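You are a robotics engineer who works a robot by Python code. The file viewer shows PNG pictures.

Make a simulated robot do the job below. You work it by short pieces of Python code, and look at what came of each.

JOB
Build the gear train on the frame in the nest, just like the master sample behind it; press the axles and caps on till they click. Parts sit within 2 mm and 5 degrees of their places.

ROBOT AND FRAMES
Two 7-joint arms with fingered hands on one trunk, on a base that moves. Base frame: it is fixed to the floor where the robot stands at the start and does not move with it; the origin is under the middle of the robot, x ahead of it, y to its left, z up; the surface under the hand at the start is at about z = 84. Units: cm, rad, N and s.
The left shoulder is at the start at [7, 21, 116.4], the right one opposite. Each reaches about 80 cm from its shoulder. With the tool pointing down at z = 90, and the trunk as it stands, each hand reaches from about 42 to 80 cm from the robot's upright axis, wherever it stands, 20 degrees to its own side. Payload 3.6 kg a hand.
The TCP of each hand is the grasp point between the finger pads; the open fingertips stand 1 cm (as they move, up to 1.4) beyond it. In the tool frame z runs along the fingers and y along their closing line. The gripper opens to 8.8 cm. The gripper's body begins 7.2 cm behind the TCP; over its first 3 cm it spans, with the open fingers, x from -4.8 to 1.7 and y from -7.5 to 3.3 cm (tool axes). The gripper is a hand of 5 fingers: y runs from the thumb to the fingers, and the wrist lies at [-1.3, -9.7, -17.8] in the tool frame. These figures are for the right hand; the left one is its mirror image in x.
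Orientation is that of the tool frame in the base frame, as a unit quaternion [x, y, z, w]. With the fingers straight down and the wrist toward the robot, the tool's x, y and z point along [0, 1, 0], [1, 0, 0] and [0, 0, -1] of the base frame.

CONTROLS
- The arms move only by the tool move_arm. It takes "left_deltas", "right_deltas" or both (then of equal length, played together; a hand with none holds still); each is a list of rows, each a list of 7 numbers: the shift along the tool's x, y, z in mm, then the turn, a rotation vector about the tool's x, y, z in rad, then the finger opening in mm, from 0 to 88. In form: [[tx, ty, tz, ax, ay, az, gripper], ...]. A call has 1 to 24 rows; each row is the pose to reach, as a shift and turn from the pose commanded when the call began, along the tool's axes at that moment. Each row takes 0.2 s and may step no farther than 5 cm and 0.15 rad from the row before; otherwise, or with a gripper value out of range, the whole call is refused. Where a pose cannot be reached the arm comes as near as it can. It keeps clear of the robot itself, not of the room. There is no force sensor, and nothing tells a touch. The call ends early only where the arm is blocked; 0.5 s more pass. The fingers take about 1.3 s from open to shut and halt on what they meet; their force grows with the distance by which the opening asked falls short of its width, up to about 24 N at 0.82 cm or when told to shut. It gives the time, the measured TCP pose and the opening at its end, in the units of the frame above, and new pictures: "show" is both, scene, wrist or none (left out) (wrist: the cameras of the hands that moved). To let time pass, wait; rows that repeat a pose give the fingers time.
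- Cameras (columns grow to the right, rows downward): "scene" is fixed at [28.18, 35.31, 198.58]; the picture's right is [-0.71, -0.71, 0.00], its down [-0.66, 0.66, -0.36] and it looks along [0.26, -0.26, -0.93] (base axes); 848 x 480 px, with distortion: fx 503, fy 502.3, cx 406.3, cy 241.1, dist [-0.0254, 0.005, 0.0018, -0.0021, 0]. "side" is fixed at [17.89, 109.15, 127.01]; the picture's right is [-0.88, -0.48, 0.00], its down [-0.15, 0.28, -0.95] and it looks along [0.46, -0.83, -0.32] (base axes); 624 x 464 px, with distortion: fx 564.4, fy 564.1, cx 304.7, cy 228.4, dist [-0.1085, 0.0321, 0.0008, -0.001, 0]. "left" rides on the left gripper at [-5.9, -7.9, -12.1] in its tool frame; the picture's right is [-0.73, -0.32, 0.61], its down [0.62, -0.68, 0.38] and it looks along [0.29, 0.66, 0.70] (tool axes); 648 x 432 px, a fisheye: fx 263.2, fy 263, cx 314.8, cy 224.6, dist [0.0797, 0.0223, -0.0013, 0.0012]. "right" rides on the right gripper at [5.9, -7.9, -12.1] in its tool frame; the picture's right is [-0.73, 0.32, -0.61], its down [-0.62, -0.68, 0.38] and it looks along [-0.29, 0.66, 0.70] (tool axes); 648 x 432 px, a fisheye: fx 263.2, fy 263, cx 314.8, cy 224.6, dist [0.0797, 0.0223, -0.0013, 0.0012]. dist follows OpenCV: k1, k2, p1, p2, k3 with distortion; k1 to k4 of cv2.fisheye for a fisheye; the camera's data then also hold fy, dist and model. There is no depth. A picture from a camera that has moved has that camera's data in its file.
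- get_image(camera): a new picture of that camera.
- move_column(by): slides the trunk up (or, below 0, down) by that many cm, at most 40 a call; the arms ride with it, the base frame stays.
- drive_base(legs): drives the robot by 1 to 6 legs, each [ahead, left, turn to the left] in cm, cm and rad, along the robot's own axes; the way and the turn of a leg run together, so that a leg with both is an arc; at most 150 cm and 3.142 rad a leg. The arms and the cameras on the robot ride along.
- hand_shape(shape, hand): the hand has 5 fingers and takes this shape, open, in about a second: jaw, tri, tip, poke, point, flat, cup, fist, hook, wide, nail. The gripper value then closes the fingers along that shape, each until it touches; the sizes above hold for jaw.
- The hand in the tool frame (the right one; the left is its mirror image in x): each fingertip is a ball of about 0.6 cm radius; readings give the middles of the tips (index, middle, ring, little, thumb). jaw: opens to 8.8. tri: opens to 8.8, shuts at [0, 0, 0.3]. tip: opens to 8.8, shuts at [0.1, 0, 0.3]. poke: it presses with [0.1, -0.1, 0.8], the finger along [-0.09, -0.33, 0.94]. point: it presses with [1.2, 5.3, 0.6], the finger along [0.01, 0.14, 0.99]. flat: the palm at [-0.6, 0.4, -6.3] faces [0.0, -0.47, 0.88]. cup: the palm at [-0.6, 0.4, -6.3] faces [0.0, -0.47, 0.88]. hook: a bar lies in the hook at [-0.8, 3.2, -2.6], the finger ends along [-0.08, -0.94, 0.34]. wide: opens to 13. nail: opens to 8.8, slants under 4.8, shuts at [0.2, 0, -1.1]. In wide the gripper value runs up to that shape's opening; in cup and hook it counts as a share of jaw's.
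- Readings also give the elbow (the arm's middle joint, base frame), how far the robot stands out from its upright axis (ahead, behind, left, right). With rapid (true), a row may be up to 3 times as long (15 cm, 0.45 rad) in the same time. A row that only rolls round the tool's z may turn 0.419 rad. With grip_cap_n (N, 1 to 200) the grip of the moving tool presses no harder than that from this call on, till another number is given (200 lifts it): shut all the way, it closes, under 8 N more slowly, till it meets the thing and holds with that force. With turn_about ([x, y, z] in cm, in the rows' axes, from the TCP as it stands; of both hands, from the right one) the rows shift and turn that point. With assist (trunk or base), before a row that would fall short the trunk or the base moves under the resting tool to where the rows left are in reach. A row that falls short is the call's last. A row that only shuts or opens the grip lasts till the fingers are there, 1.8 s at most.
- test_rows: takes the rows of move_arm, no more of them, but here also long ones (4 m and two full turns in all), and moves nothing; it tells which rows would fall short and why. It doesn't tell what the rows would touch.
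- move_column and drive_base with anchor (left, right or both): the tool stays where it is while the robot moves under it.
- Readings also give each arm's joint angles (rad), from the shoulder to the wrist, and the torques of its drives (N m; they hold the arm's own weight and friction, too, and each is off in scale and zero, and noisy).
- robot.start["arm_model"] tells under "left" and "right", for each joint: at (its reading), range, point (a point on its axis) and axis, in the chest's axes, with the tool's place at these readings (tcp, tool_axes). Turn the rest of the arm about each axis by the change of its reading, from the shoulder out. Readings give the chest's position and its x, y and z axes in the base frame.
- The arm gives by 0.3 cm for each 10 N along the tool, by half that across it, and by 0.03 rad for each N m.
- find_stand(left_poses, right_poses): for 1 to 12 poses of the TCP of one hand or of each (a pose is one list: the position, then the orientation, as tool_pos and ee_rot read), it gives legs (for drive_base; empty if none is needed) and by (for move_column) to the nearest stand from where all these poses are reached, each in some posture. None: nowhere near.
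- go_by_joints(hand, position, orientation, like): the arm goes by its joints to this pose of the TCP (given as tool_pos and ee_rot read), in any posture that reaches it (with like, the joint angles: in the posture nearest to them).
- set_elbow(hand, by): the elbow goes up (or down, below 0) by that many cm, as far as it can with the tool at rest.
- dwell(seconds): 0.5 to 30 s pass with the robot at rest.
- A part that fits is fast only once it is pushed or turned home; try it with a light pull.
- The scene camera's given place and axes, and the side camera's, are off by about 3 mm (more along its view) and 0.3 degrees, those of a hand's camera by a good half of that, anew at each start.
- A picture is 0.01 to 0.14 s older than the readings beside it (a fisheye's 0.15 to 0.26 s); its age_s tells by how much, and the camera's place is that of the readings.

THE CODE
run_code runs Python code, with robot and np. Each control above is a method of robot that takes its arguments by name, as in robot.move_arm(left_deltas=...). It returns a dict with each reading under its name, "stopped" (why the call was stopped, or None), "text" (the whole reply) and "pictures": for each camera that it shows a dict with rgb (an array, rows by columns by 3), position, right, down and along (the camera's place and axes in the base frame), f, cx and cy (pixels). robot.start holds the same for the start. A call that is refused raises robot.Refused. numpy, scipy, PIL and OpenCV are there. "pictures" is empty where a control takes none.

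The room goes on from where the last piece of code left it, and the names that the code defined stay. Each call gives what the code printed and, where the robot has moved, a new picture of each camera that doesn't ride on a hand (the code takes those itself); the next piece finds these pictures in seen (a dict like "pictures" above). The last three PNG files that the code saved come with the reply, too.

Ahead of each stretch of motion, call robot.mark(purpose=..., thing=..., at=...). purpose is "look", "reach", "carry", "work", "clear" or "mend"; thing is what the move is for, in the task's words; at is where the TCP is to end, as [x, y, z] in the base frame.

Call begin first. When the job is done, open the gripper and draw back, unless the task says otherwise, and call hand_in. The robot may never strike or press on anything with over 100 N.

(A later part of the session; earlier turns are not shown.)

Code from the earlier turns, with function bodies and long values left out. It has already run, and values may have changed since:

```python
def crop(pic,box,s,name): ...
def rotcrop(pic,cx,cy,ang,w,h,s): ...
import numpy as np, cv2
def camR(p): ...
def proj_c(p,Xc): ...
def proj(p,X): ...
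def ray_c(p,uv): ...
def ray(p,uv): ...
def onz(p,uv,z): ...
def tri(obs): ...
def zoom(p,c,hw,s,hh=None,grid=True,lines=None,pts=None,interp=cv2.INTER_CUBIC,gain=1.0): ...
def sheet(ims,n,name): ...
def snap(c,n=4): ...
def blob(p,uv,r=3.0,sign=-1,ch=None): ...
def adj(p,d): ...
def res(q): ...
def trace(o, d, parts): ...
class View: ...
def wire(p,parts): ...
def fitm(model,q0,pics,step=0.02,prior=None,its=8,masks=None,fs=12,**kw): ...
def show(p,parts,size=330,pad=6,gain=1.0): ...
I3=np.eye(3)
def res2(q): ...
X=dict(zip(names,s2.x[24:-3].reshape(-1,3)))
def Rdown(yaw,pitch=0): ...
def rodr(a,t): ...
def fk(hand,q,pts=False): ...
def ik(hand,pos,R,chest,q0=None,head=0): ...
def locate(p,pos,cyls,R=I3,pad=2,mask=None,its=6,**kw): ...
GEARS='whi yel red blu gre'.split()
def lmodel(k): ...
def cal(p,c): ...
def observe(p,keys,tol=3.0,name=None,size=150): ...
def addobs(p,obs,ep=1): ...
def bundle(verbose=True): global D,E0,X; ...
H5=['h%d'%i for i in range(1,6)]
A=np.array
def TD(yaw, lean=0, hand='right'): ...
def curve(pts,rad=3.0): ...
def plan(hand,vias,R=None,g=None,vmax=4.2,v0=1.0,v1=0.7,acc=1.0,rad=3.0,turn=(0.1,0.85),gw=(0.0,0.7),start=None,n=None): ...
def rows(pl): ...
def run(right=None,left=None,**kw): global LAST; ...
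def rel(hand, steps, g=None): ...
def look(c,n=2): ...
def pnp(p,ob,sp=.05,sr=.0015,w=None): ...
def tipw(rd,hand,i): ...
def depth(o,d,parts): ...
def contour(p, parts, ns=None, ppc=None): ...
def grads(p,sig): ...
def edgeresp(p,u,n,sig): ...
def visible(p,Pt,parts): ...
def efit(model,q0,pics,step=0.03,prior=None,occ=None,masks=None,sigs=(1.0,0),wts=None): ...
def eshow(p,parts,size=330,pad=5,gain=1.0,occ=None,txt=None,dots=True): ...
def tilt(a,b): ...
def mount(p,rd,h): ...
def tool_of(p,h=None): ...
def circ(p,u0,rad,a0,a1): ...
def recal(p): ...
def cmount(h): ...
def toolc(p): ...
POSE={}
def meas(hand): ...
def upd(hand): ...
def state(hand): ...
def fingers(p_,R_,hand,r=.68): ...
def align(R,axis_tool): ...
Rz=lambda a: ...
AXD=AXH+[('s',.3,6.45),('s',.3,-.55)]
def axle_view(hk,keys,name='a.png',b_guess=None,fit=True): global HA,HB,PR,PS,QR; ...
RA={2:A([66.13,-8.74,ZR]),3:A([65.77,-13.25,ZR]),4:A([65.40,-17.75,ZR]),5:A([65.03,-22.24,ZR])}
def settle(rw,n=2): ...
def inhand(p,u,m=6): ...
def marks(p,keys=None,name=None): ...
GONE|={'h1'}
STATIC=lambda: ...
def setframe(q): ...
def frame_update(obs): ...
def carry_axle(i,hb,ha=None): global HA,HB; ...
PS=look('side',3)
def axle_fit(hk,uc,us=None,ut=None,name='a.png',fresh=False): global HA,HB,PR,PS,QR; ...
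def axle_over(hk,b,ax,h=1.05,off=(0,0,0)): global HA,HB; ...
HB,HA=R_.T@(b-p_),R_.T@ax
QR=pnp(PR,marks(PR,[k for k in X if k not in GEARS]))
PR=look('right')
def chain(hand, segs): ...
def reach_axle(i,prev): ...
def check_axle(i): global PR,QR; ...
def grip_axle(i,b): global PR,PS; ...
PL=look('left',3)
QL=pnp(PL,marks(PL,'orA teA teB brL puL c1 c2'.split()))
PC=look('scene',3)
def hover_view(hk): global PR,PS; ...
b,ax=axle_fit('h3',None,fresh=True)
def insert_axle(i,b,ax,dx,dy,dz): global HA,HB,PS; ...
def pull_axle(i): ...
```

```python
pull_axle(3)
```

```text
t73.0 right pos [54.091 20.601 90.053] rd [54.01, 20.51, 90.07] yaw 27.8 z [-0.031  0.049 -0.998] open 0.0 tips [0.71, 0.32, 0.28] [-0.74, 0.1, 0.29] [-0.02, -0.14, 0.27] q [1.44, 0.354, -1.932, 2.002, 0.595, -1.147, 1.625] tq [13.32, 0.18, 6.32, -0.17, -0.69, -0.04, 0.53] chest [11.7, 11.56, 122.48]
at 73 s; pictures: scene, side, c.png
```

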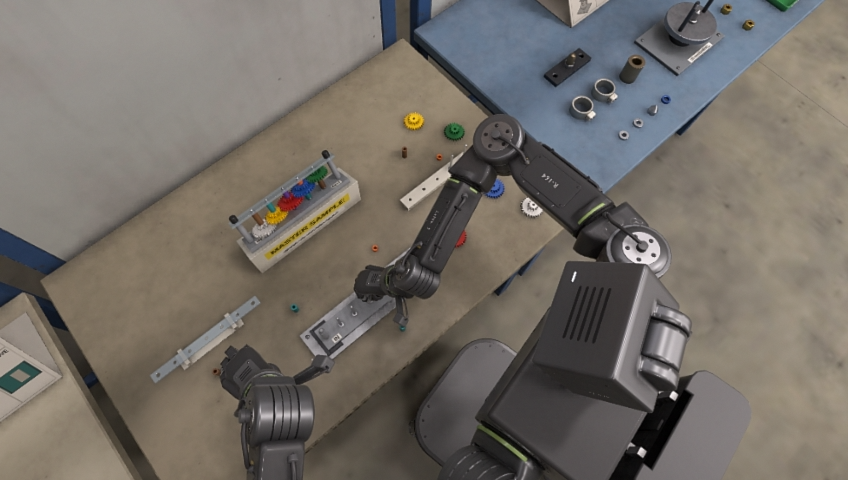

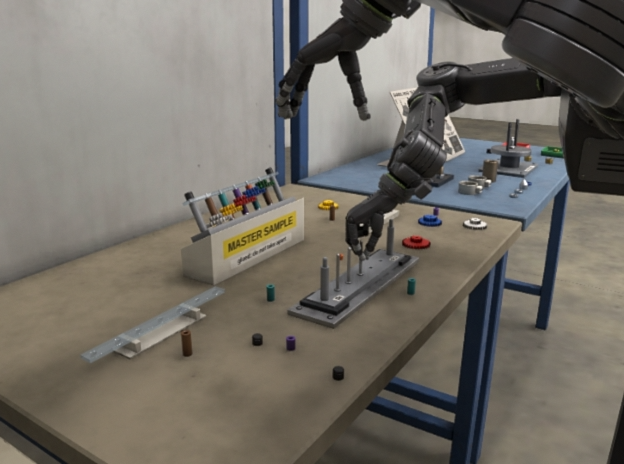

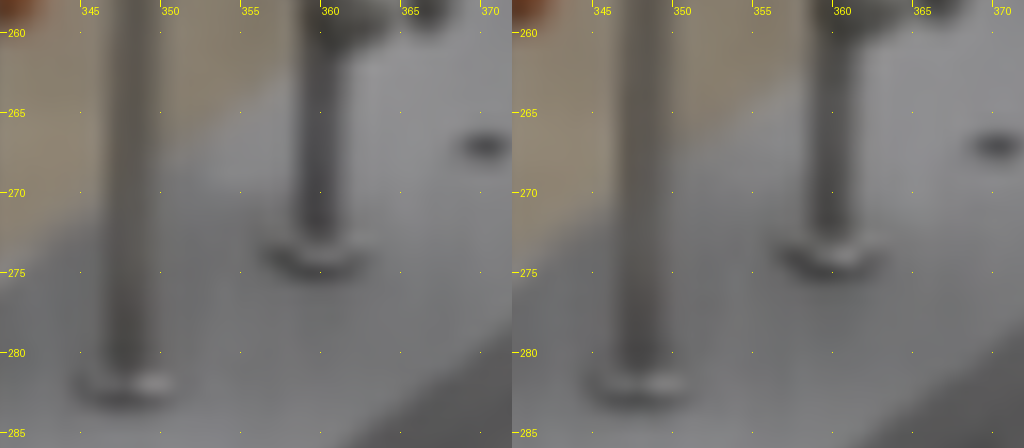

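```python
GB=A([0.02,0.48,4.55])
reach_axle(4,3); b=check_axle(4)
```

```text
t74.6 right pos [54.156 20.586 89.807] rd [54.17, 20.64, 89.77] yaw 27.7 z [-0.031  0.049 -0.998] open 2.69 tips [0.63, 1.72, 0.28] [-0.74, 1.98, 0.27] [-0.04, -1.95, 0.19] q [1.433, 0.354, -1.934, 1.997, 0.588, -1.143, 1.627] tq [12.91, 0.45, 5.61, 0.06, -0.27, 0.12, 0.43] chest [11.71, 11.55, 122.49] 
t79.4 right pos [ 64.779 -17.883  89.968] rd [64.76, -17.89, 89.88] yaw 20.2 z [-0.001  0.003 -1.   ] open 1.88 tips [0.68, 1.64, 0.49] [-0.64, 1.64, 0.34] [-0.1, -1.58, 0.32] q [1.623, 1.328, -2.11, 1.864, 1.023, -0.517, 0.63] tq [8.56, 0.65, 5.89, -0.23, -0.03, 0.4, 0.48] chest [11.74, 11.31, 122.43] 
 pnp right [ 0.077  0.088  0.028  0.207 -0.324  0.011] rms 0.04 2
axle [ 65.496 -17.742  85.5  ] in tool [0.063 0.731 4.542] map [0.088 0.638 4.541] ['brR', 'orA']
at 79 s; pictures: scene, side, a.png
```

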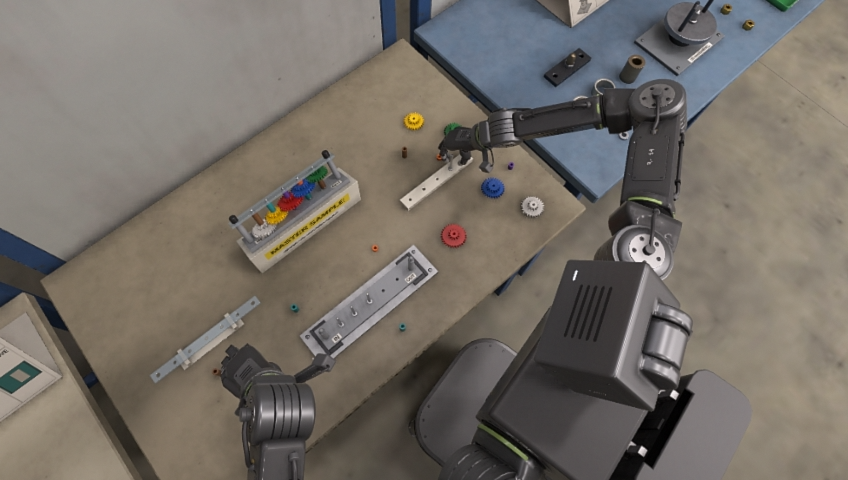

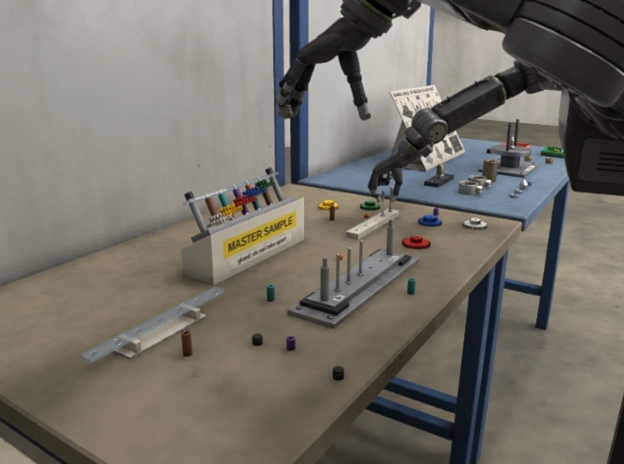

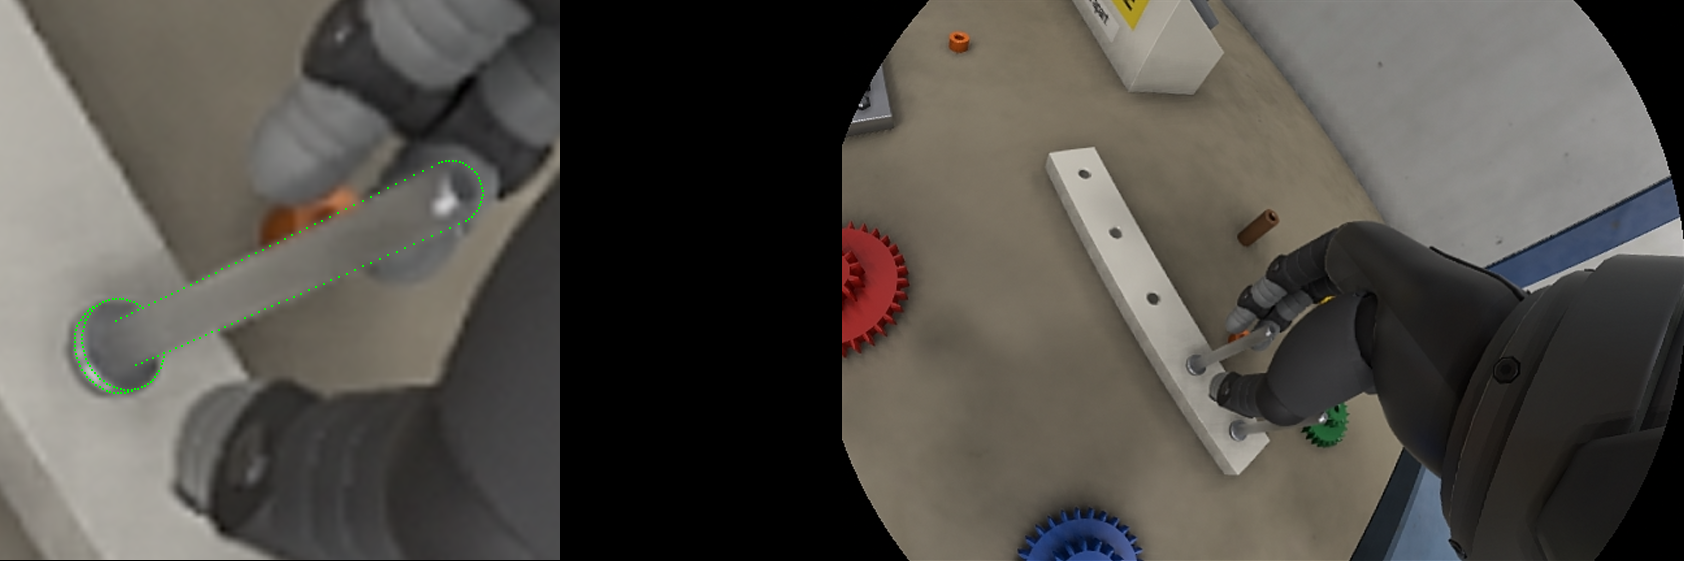

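```python
b=0.5*(b+RA[4]); GB=A([0.0,0.5,4.55]); grip_axle(4,b)
```

```text
t81.3 right pos [ 64.992 -17.848  90.061] rd [64.99, -17.84, 89.96] yaw 20.1 z [-0.001 -0.    -1.   ] open 0.03 tips [0.75, -0.11, 0.24] [-0.63, 0.38, 0.3] [-0.02, -0.58, 0.3] q [1.623, 1.321, -2.107, 1.857, 1.025, -0.518, 0.632] tq [9.4, -0.2, 5.86, -0.22, 0.09, 0.54, 0.5] chest [11.74, 11.29, 122.43] 
t82.4 right pos [ 65.131 -17.791  90.599] rd [65.05, -17.77, 90.59] yaw 20.2 z [ 0. -0. -1.] open 0.03 tips [0.75, -0.11, 0.24] [-0.63, 0.38, 0.3] [-0.02, -0.58, 0.3] q [1.634, 1.325, -2.101, 1.864, 1.042, -0.534, 0.618] tq [9.13, 0.01, 5.94, -0.27, 0.15, 0.68, 0.52] chest [11.74, 11.29, 122.43]
at 82 s; pictures: scene, side, a.png
```

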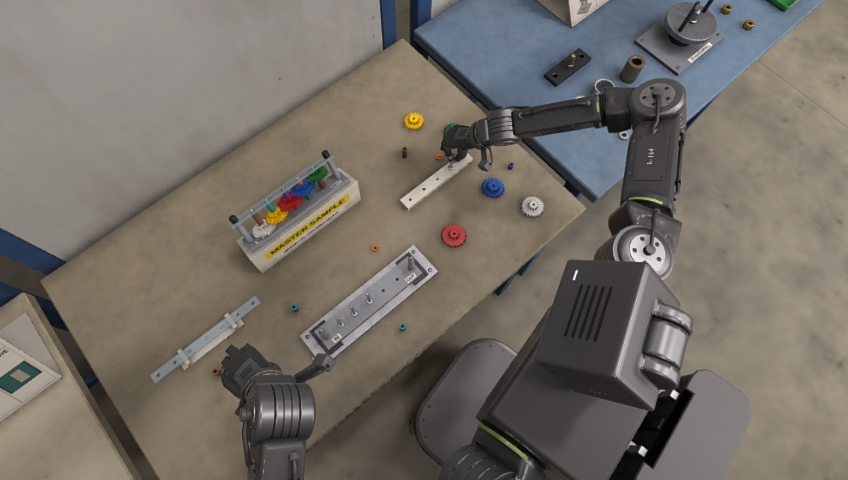

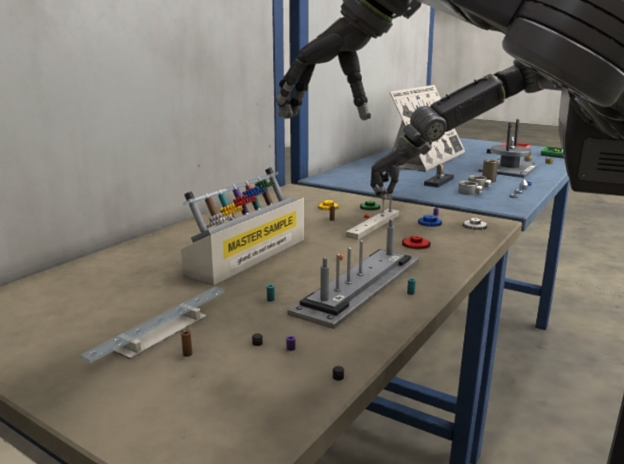

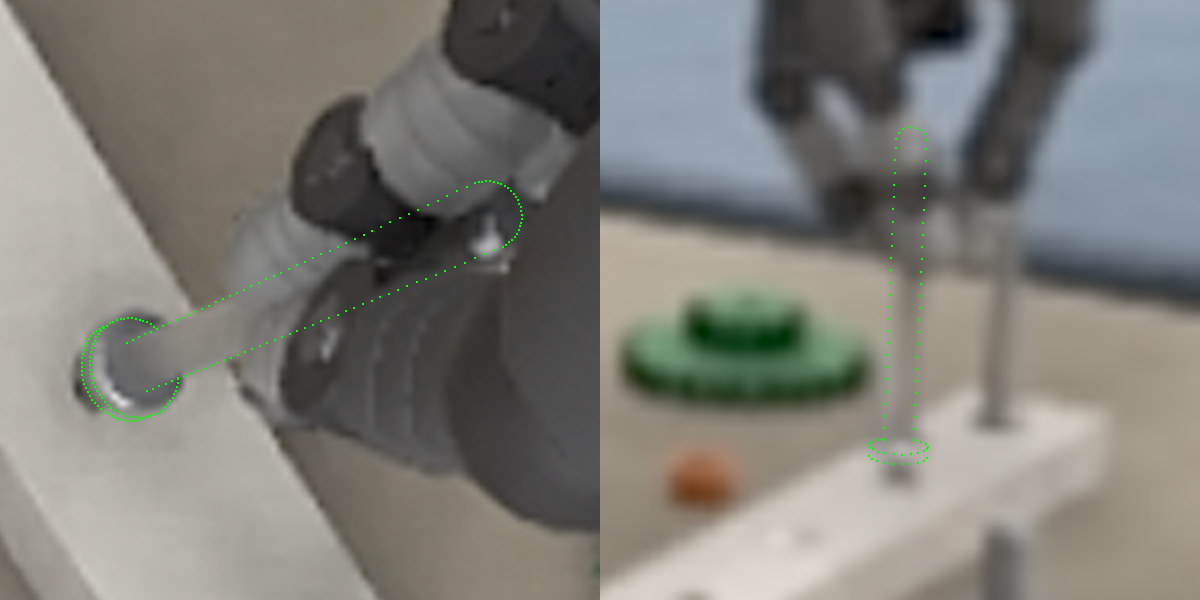

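```python
PL=look('left',3); QL=pnp(PL,marks(PL,'orA teA teB brL puL c1 c2'.split())); PC=look('scene',3)
FQ=frame_update([(p,marks(p,H5)) for p in(QL,PC,PS)])
carry_axle(4,[0,.55,4.5],[0.0,-0.04,-1])
hover_view('h4')
b,ax=axle_fit('h4',None)
```

```text
pnp left [ 0.01   0.001 -0.033 -0.027 -0.228 -0.043] rms 0.07 6
frame [ 0.07   0.064 -0.002] rms 0.45
19
t87.3 right pos [53.968 16.673 92.571] rd [53.91, 16.74, 92.61] yaw 27.9 z [-0.035 -0.016 -0.999] open 0.03 tips [0.64, -0.21, 0.19] [-0.78, 0.31, 0.26] [-0.02, -0.43, 0.13] q [1.497, 0.461, -1.908, 2.115, 0.675, -1.21, 1.545] tq [12.25, 0.97, 5.4, 0.62, -0.39, 0.18, 0.43] chest [11.64, 11.39, 122.59] 
 pnp right [-0.026 -0.074 -0.049 -0.137 -0.006 -0.232] rms 0.09 5
tool [53.987 16.725 92.593] base-hole [ 0.49  -0.035  1.634] peg-hole [ 0.525 -0.027  0.935] axis [-0.051 -0.011  0.999] in tool [-0.234  0.867  4.617] [ 0.018 -0.087 -0.996] was [0.   0.55 4.5 ] [ 0.    -0.04  -0.999] hole res [0.13  0.103]
at 87 s; pictures: scene, side, b.png, a.png
```

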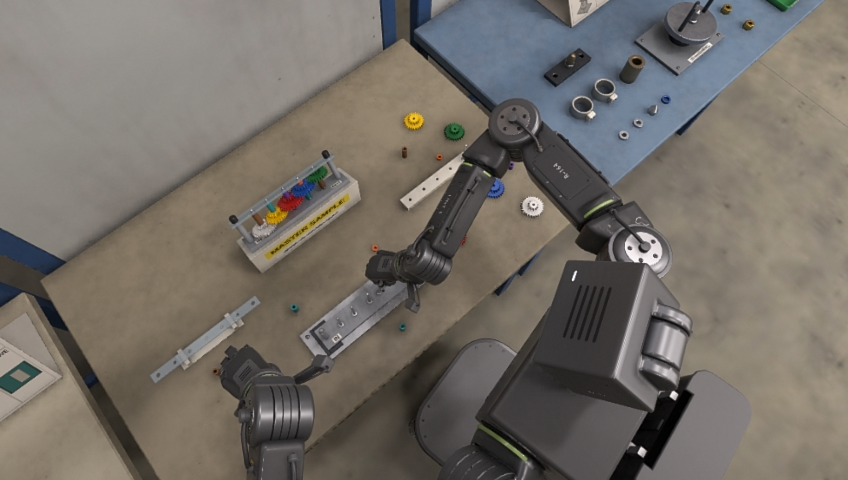

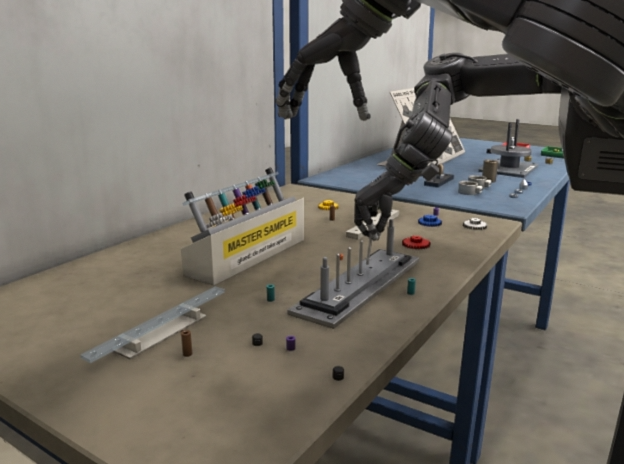

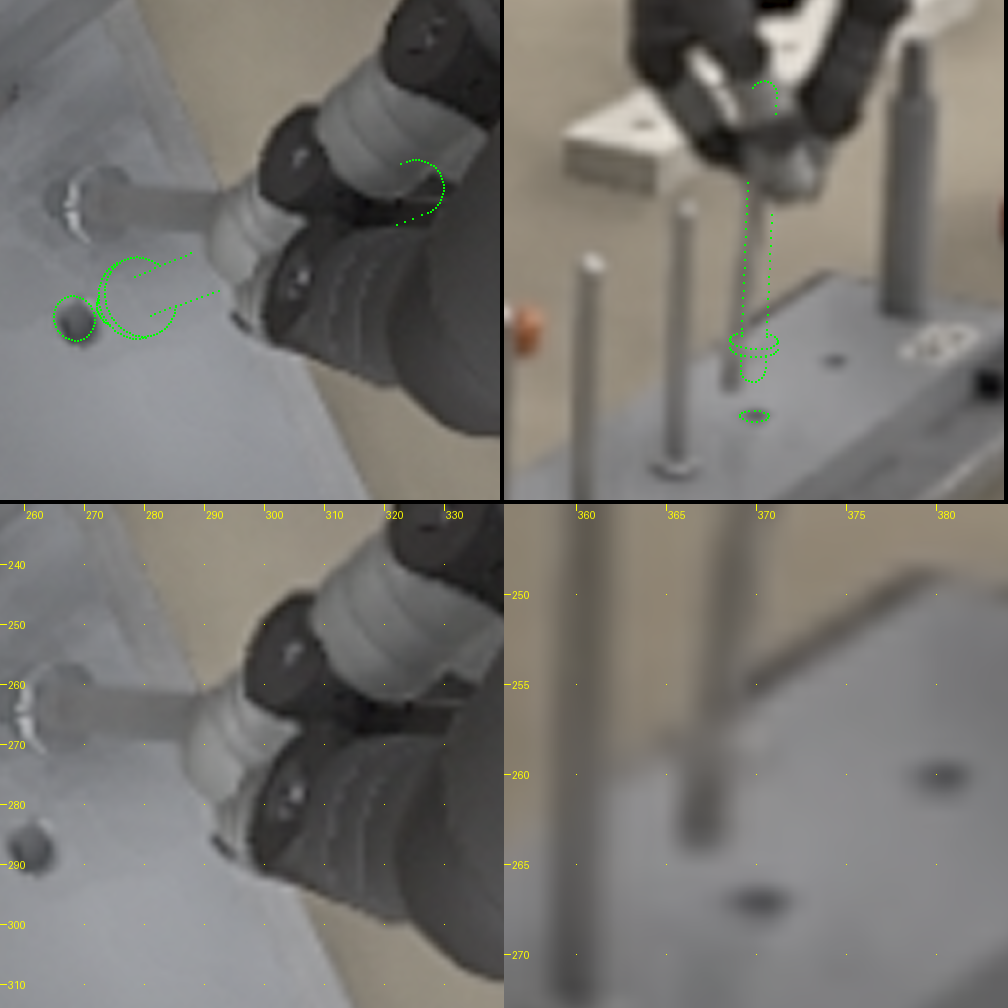

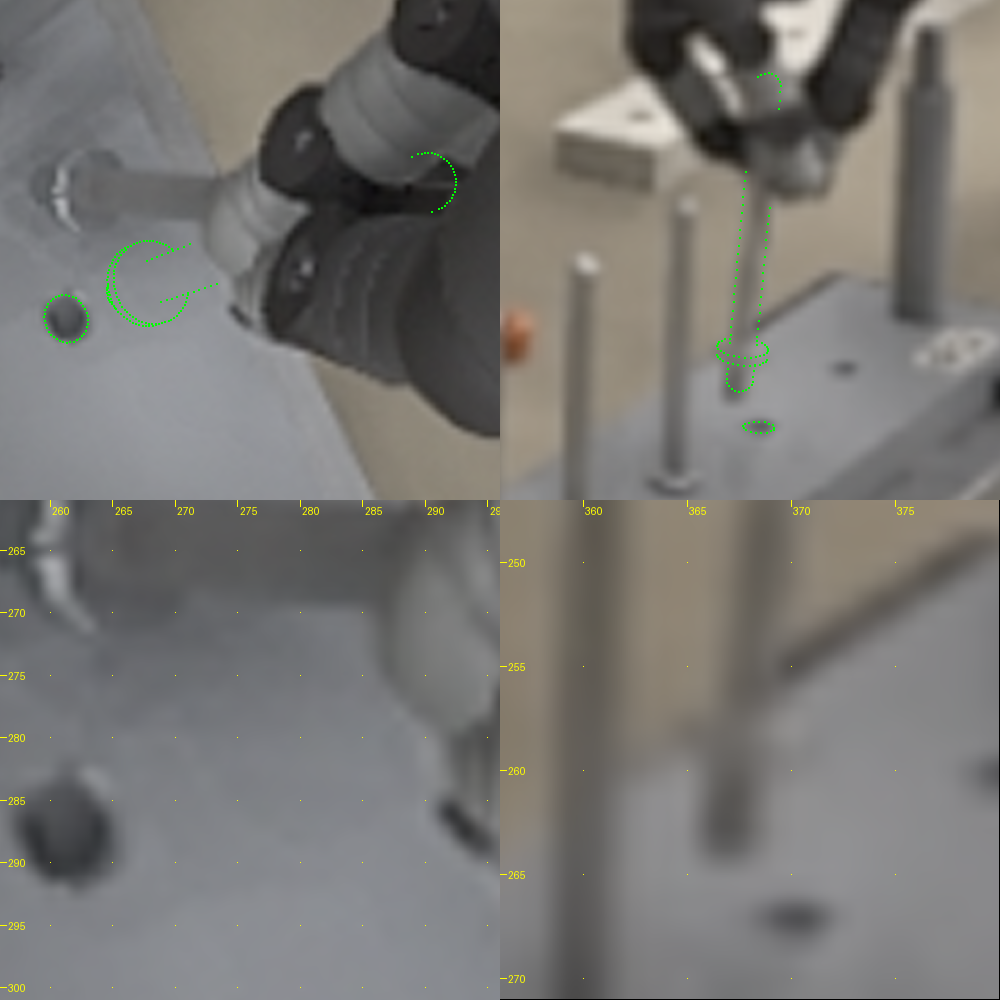

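```python
cc,rr=tri([(QR,A([265.6,264.2])),(PS,A([367.1,258.3]))]); p_,R_=meas('right'); print(cc,rr,R_.T@(cc-p_))
HB=R_.T@(cc-p_); HA=A([.1,.5,.2])-HB; HA/=np.linalg.norm(HA); HB=HB-.1*HA
b,ax=axle_fit('h4',None)
```

```text
[54.263 18.362 88.617] [array([ 0.05, -0.04]), array([0.13, 0.09])] [1.303 1.153 3.942]
 pnp right [-0.026 -0.074 -0.049 -0.137 -0.006 -0.232] rms 0.09 5
tool [53.987 16.725 92.593] base-hole [0.032 1.478 2.354] peg-hole [0.036 1.699 1.69 ] axis [-0.006 -0.316  0.949] in tool [1.321 1.142 3.893] [-0.273 -0.187 -0.944] was [1.333 1.17  4.036] [-0.302 -0.164 -0.939] hole res [0.13  0.103]
at 87 s; pictures: a.png
```

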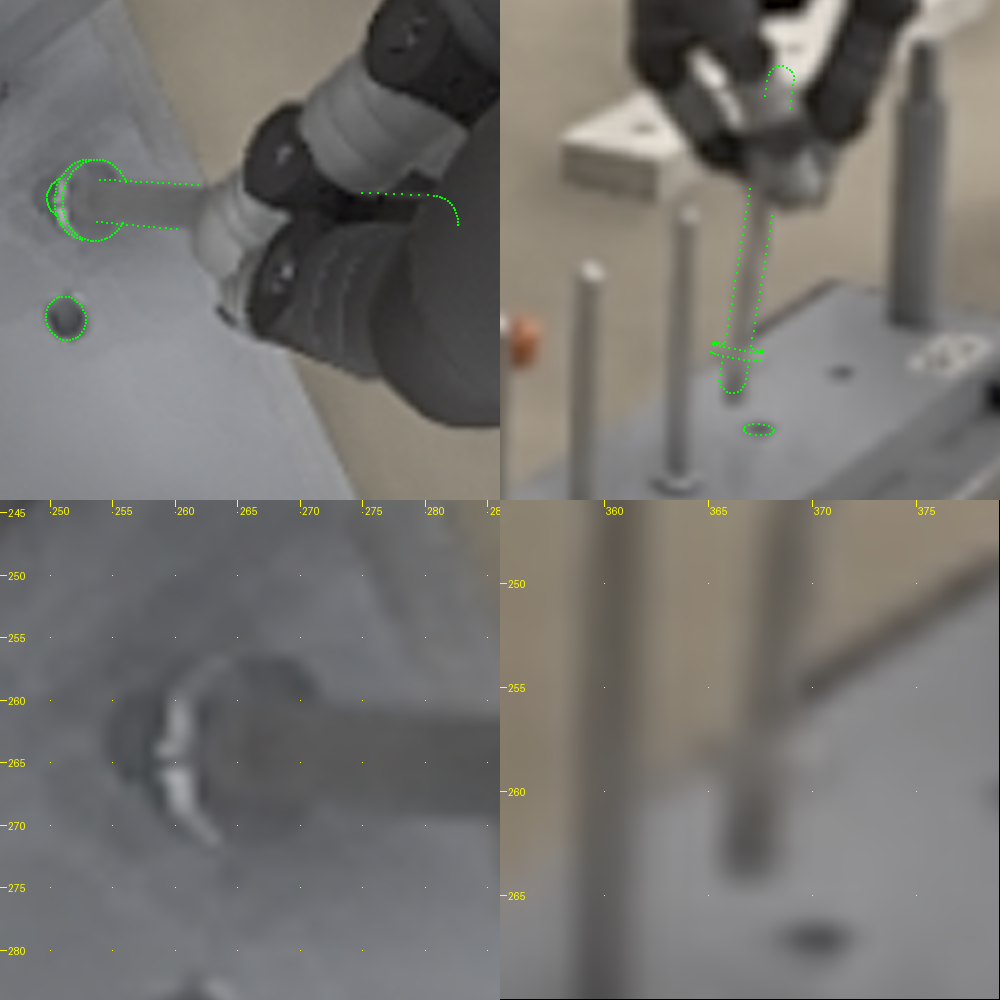

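```python
p_,R_=meas('right'); HB,HA=R_.T@(b-ax*.06-p_),R_.T@ax
R=align(TD(30),HA); tgt=X['h4']+[0,0,1.3]-R@HB; print(tgt,R[:,2])
pl=plan('right',[tgt],R,0,n=6,turn=(0,1),v0=.5,v1=.3,acc=.2); rw=settle(rows(pl),2); print(np.round(rw,2)); t_=robot.test_rows(right_deltas=rw)['text']; print(t_)
if t_.startswith('every'):
    GONE.add('h4'); run(right=rw); hover_view('h4'); b,ax=axle_fit('h4',None)
```

```text
[53.993 16.562 91.92 ] [-0.026 -0.33  -0.944]
[[-0.25 -0.08  1.12  0.01 -0.02 -0.    0.  ]
 [-0.5  -0.15  2.25  0.04 -0.07 -0.01  0.  ]
 [-0.75 -0.23  3.37  0.07 -0.14 -0.02  0.  ]
 [-1.   -0.3   4.5   0.11 -0.21 -0.02  0.  ]
 [-1.25 -0.38  5.62  0.14 -0.26 -0.03  0.  ]
 [-1.5  -0.46  6.75  0.15 -0.29 -0.03  0.  ]
 [-1.5  -0.46  6.75  0.15 -0.29 -0.03  0.  ]
 [-1.5  -0.46  6.75  0.15 -0.29 -0.03  0.  ]]
every row is in reach
right fingertips at the last pose, as now bent (base frame): [[53.4, 16.9, 91.4], [54.5, 16.1, 91.6], [54.7, 16.4, 97.2], [55.1, 15.7, 98.0], [53.6, 16.4, 91.7]]
t88.9 right pos [53.911 16.521 91.866] rd [53.84, 16.45, 91.88] yaw 28.3 z [-0.027 -0.337 -0.941] open 0.03 tips [0.64, -0.21, 0.19] [-0.78, 0.31, 0.26] [-0.02, -0.43, 0.13] q [1.735, 0.171, -2.114, 1.974, 0.991, -1.248, 1.504] tq [13.8, 0.72, 4.8, -0.89, -0.27, -0.18, 0.42] chest [11.65, 11.47, 122.28] 
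 pnp right [-0.003  0.135 -0.077 -0.14   0.31  -0.4  ] rms 0.13 5
tool [53.833 16.489 91.858] base-hole [-0.042  0.074  1.087] peg-hole [-0.024  0.088  0.387] axis [-0.026 -0.02   0.999] in tool [1.444 1.366 4.034] [-0.277 -0.222 -0.935] was [1.337 1.154 3.949] [-0.273 -0.187 -0.944] hole res None
at 89 s; pictures: scene, side, b.png, a.png
```

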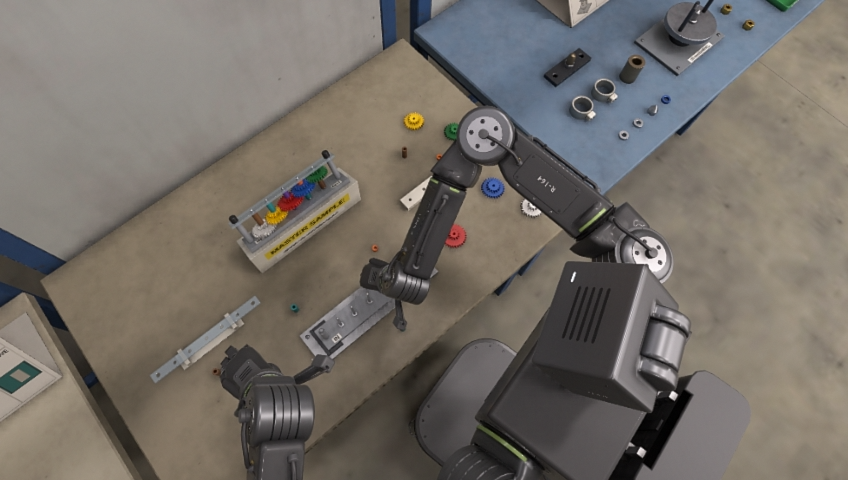

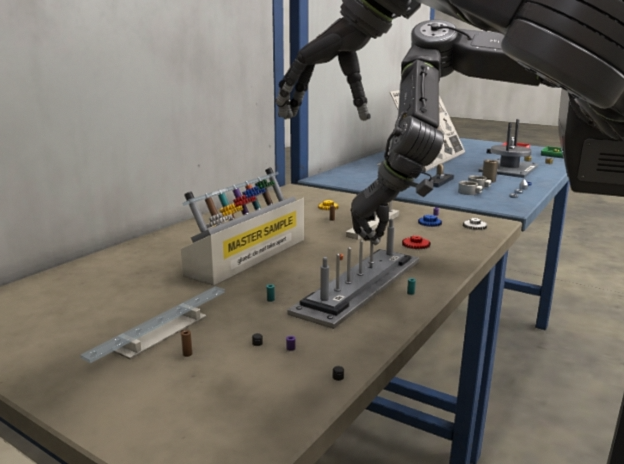

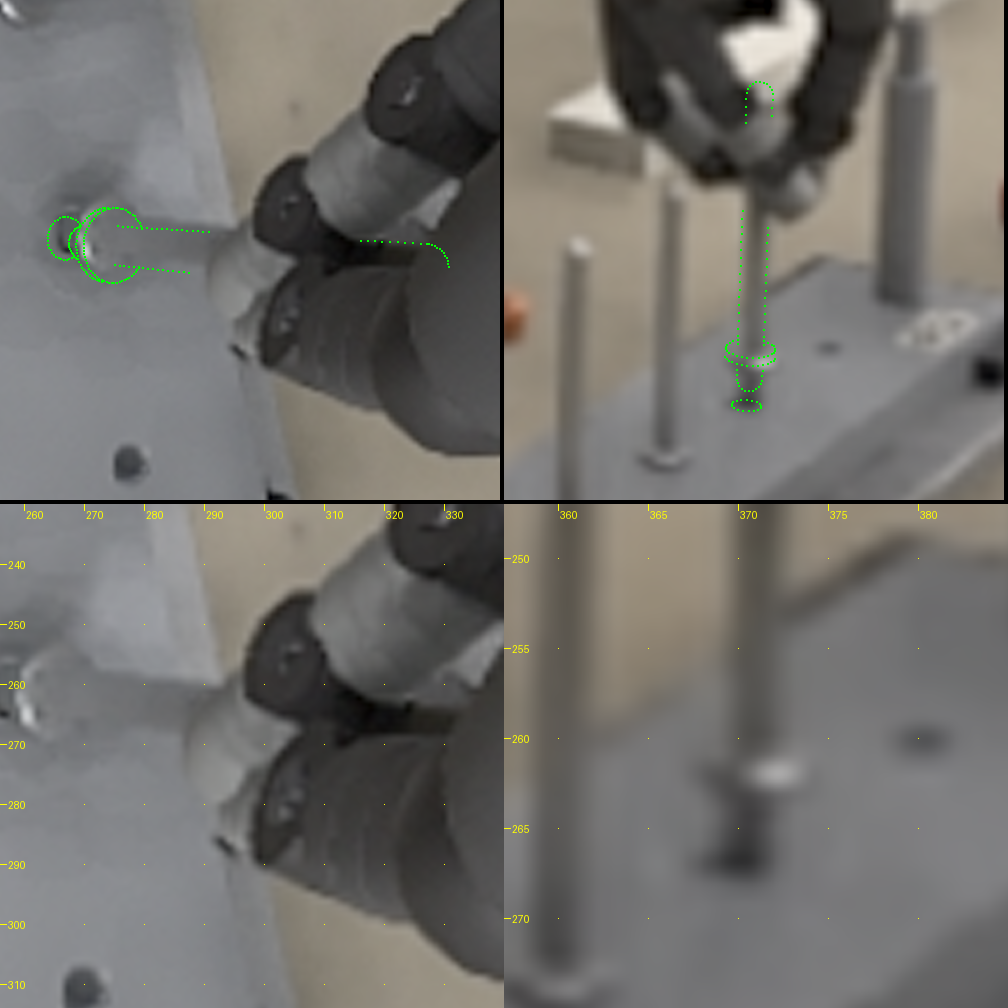

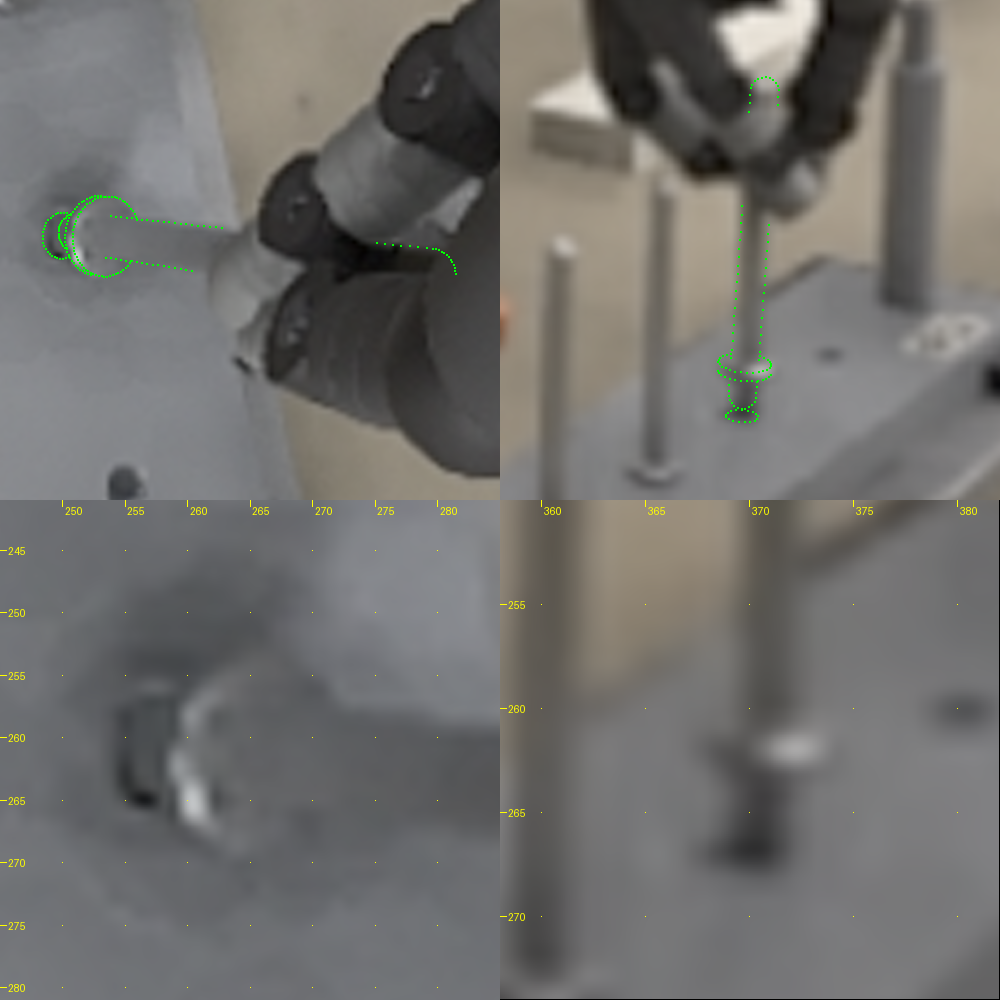

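```python
insert_axle(4,b,ax,.09,-.09,.85)
```

```text
t90.4 right pos [54.043 16.538 90.983] rd [54.01, 16.47, 91.03] yaw 28.4 z [-0.026 -0.334 -0.942] open 0.03 tips [0.64, -0.21, 0.19] [-0.78, 0.31, 0.26] [-0.02, -0.43, 0.13] q [1.714, 0.169, -2.124, 1.962, 0.969, -1.243, 1.508] tq [13.32, 1.4, 5.12, -0.93, -0.15, -0.09, 0.44] chest [11.66, 11.46, 122.28] 
 pnp right [ 0.009  0.052 -0.008  0.411 -0.06  -0.132] rms 0.05 3
tool [54.029 16.472 90.969] base-hole [0.15  0.084 0.207] peg-hole [ 0.18   0.094 -0.492] axis [-0.042 -0.015  0.999] in tool [1.484 1.377 4.008] [-0.268 -0.234 -0.934] was [1.444 1.366 4.034] [-0.277 -0.222 -0.935] hole res None
t91.5 right pos [54.013 16.569 90.279] rd [54.01, 16.63, 90.36] yaw 28.3 z [-0.027 -0.335 -0.942] open 0.03 tips [0.64, -0.21, 0.19] [-0.72, 0.21, 0.3] [-0.07, -0.34, 0.24] q [1.698, 0.162, -2.133, 1.946, 0.955, -1.237, 1.511] tq [12.58, 0.84, 4.53, -0.79, -0.15, -0.04, 0.43] chest [11.63, 11.46, 122.28]
at 92 s; pictures: scene, side, a.png, b.png
```

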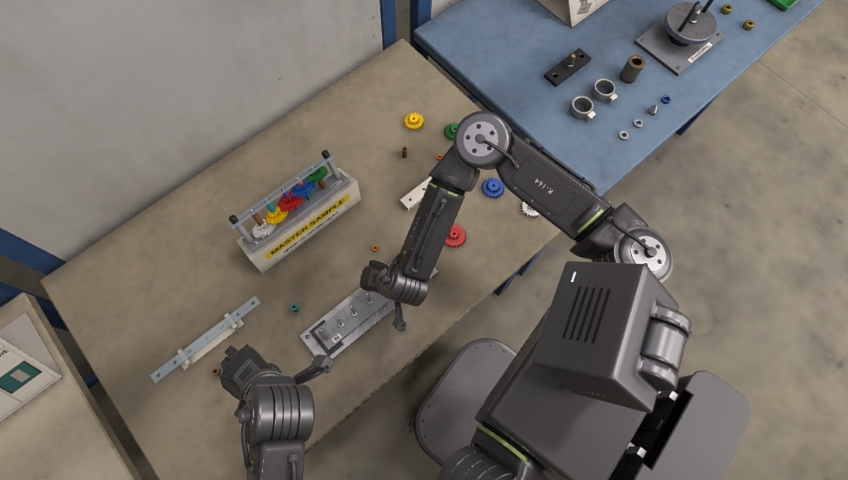

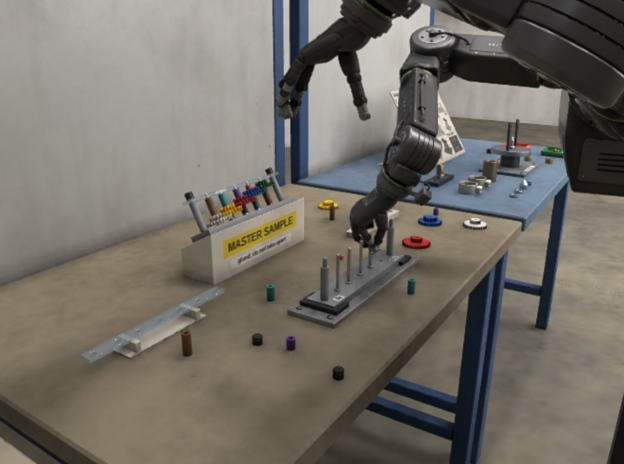

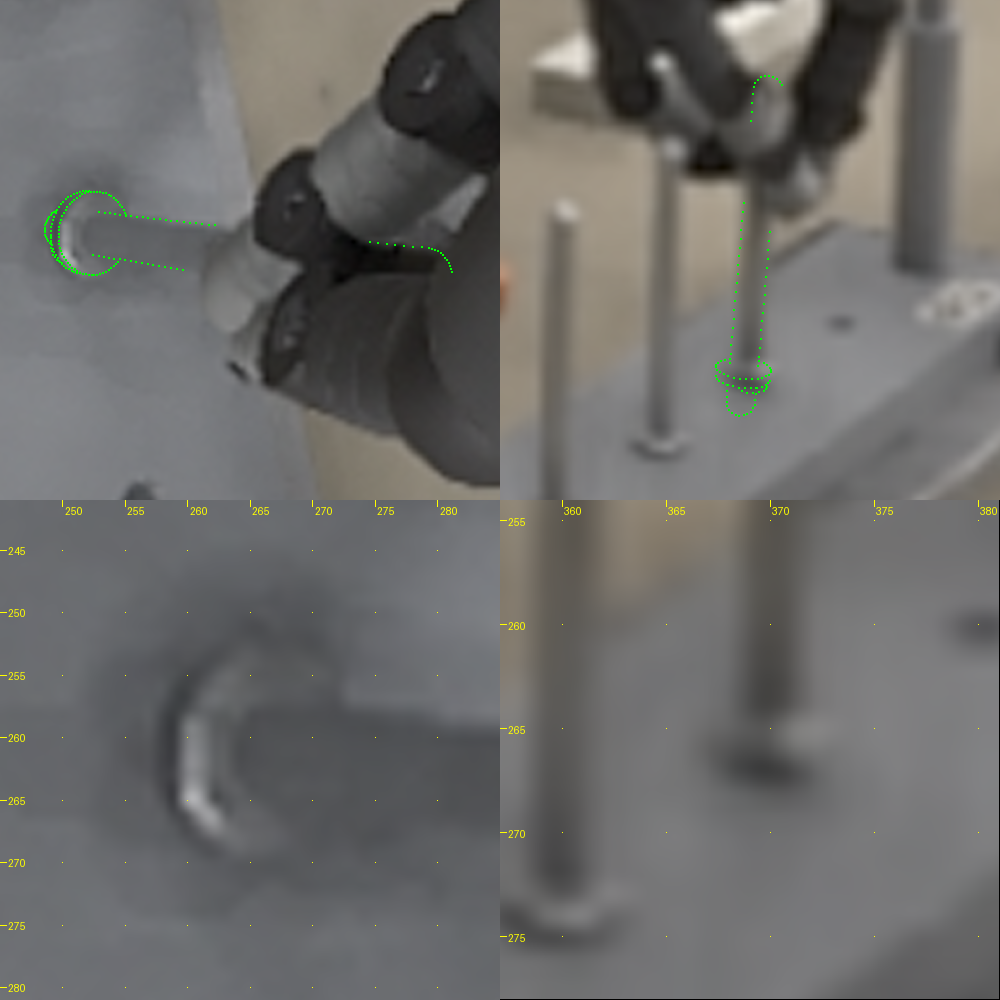

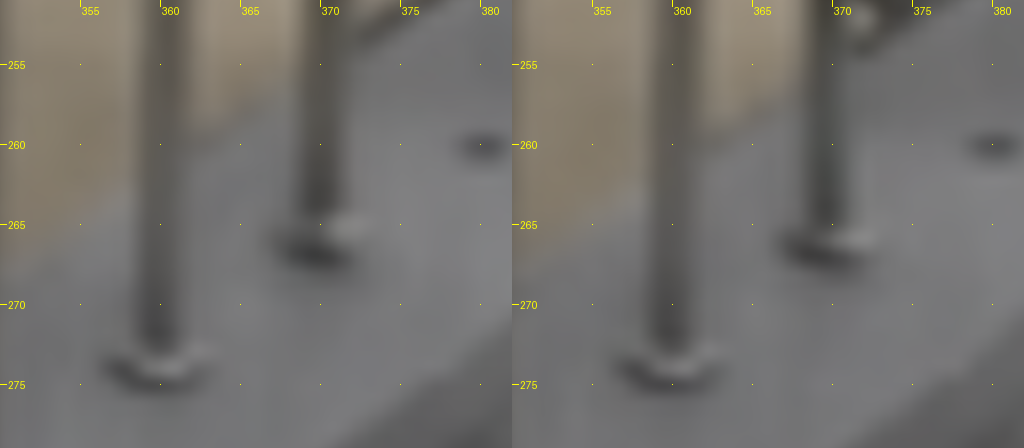

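```python
PR=look('right'); QR=pnp(PR,marks(PR,[k for k in X if k not in GEARS])); p_,R_=toolc(QR); POSE['right']=(p_,R_)
b=X['h4']+[0,0,.15]
for h in(0,3.6,4.6,6.4): print(h,R_.T@(b+[0,0,h]-p_))
a=R_.T@(b+[0,0,3.6]-p_); sh=R_[:,0]*(a[0]-.05); sh[2]=0
R=TD(28); tgt=X['h4']+[0,0,3.6]-R@A([.04,.42,.25])
robot.mark(purpose='mend',thing='axle 4 (grip anew to press it home)',at=[float(x) for x in tgt])
rw=chain('right',[('rel',[sh*.5+[0,0,-.1],sh+[0,0,-.25],sh+[0,0,-.35]],[4,11,20]),('plan',[tgt],R,16,dict(n=5,turn=(0,1),gw=(.5,1),v0=.3,v1=.3,acc=.1))])
rw=settle(rw,2); print(np.round(rw,2)); run(right=rw)
PR=look('right'); PS=look('side',3); QR=pnp(PR,marks(PR,[k for k in X if k not in GEARS])); p_,R_=toolc(QR); POSE['right']=(p_,R_)
print(R_.T@(b+[0,0,3.45]-p_))
sheet([eshow(p,[(b,I3,AXD[:2]+[('s',.3,6.35)])],560,pad=14,gain=1.4) for p in(QR,PS)],2,'a.png')
```

```text
pnp right [ 0.041  0.021 -0.042  0.01  -0.149 -0.032] rms 0.14 3
0 [1.295 1.078 3.473]
3.6 [0.294 0.396 0.083]
4.6 [ 0.017  0.206 -0.859]
6.4 [-0.484 -0.135 -2.554]
[[ 1.41  0.13  0.62  0.    0.    0.    4.  ]
 [ 2.95  0.35  1.71  0.    0.    0.   11.  ]
 [ 3.23  0.53  2.66  0.    0.    0.   20.  ]
 [ 3.09  0.36  2.28 -0.02  0.03  0.   20.  ]
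 [ 2.95  0.18  1.9  -0.07  0.1   0.01 20.  ]
 [ 2.81  0.    1.52 -0.12  0.19  0.02 19.58]
 [ 2.67 -0.18  1.14 -0.17  0.26  0.03 17.41]
 [ 2.53 -0.36  0.76 -0.19  0.29  0.03 16.  ]
 [ 2.53 -0.36  0.76 -0.19  0.29  0.03 16.  ]
 [ 2.53 -0.36  0.76 -0.19  0.29  0.03 16.  ]]
t94.1 right pos [53.913 16.62  90.131] rd [53.87, 16.57, 90.16] yaw 28.2 z [ 0.001  0.005 -1.   ] open 1.83 tips [0.73, 1.29, 0.35] [-0.71, 1.38, 0.23] [-0.06, -1.41, 0.26] q [1.632, 0.384, -2.126, 2.117, 0.59, -1.093, 1.758] tq [12.81, 0.3, 4.98, -0.26, -0.25, -0.04, 0.45] chest [11.71, 11.45, 121.81] 
 pnp right [-0.02   0.056 -0.078  0.075  0.072  0.011] rms 0.14 5
[0.081 0.463 0.21 ]
at 94 s; pictures: scene, side, a.png
```

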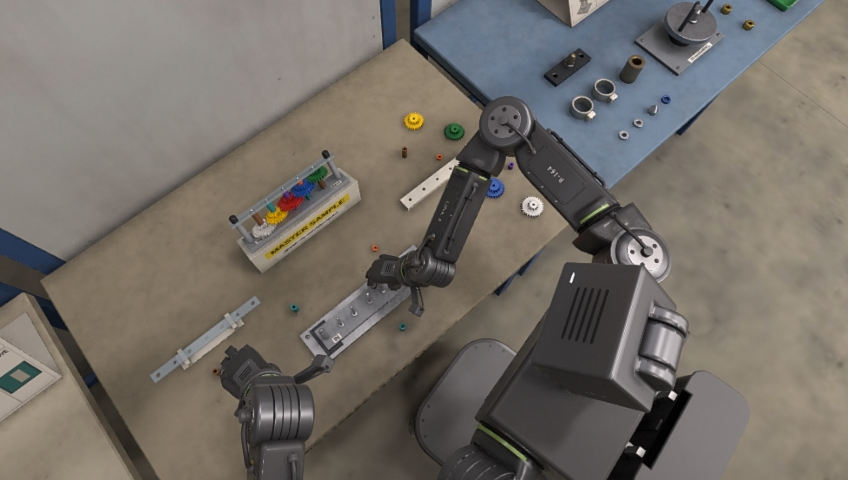

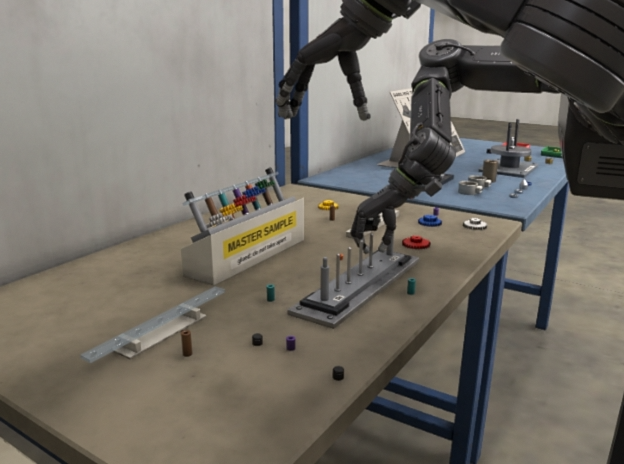

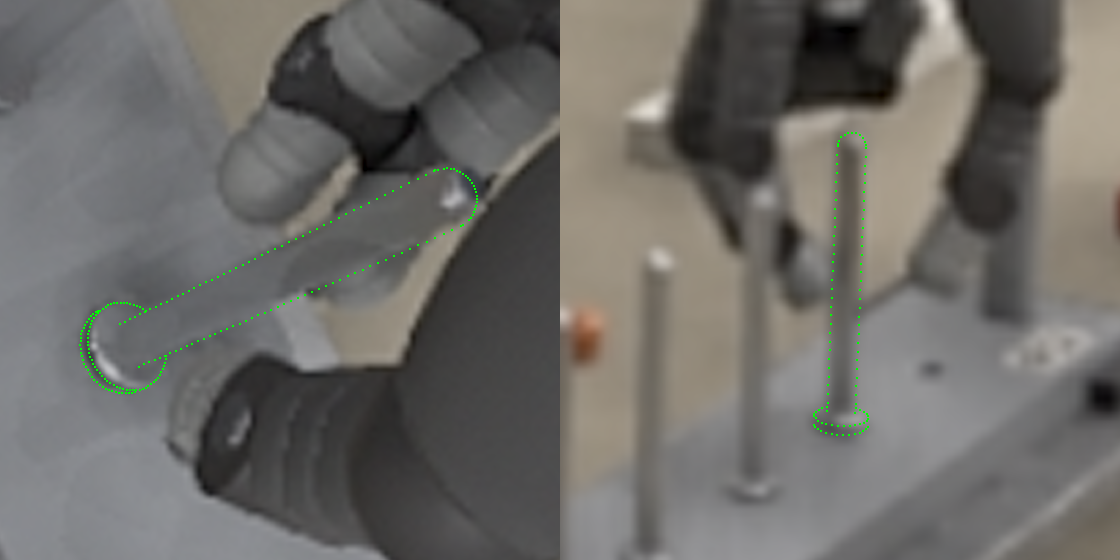

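```python
robot.mark(purpose='work',thing='axle 4 (press till it clicks)',at=[53.9,16.6,89.5])
a=PS
run(right=rel('right',[[0,0,0],[.02,.02,-.2],[.03,.03,-.45],[.03,.03,-.68],[.03,.03,-.68],[.03,.03,-.68]],0),grip_cap_n=3)
PS=look('side',3)
sheet([zoom(p,proj(p,X['h4'])+[-4,-2],16,16,14,gain=1.2) for p in(a,PS)],2,'b.png')
```

```text
t96.4 right pos [53.968 16.664 89.452] rd [53.9, 16.63, 89.48] yaw 28.2 z [ 0.001  0.005 -1.   ] open 0.0 tips [0.65, 0.23, 0.32] [-0.72, 0.09, 0.17] [-0.05, -0.37, 0.14] q [1.613, 0.379, -2.131, 2.101, 0.571, -1.089, 1.759] tq [11.09, 0.29, 3.72, -0.14, 0.07, 0.04, 0.44] chest [11.68, 11.46, 121.82]
at 96 s; pictures: scene, side, b.png
```

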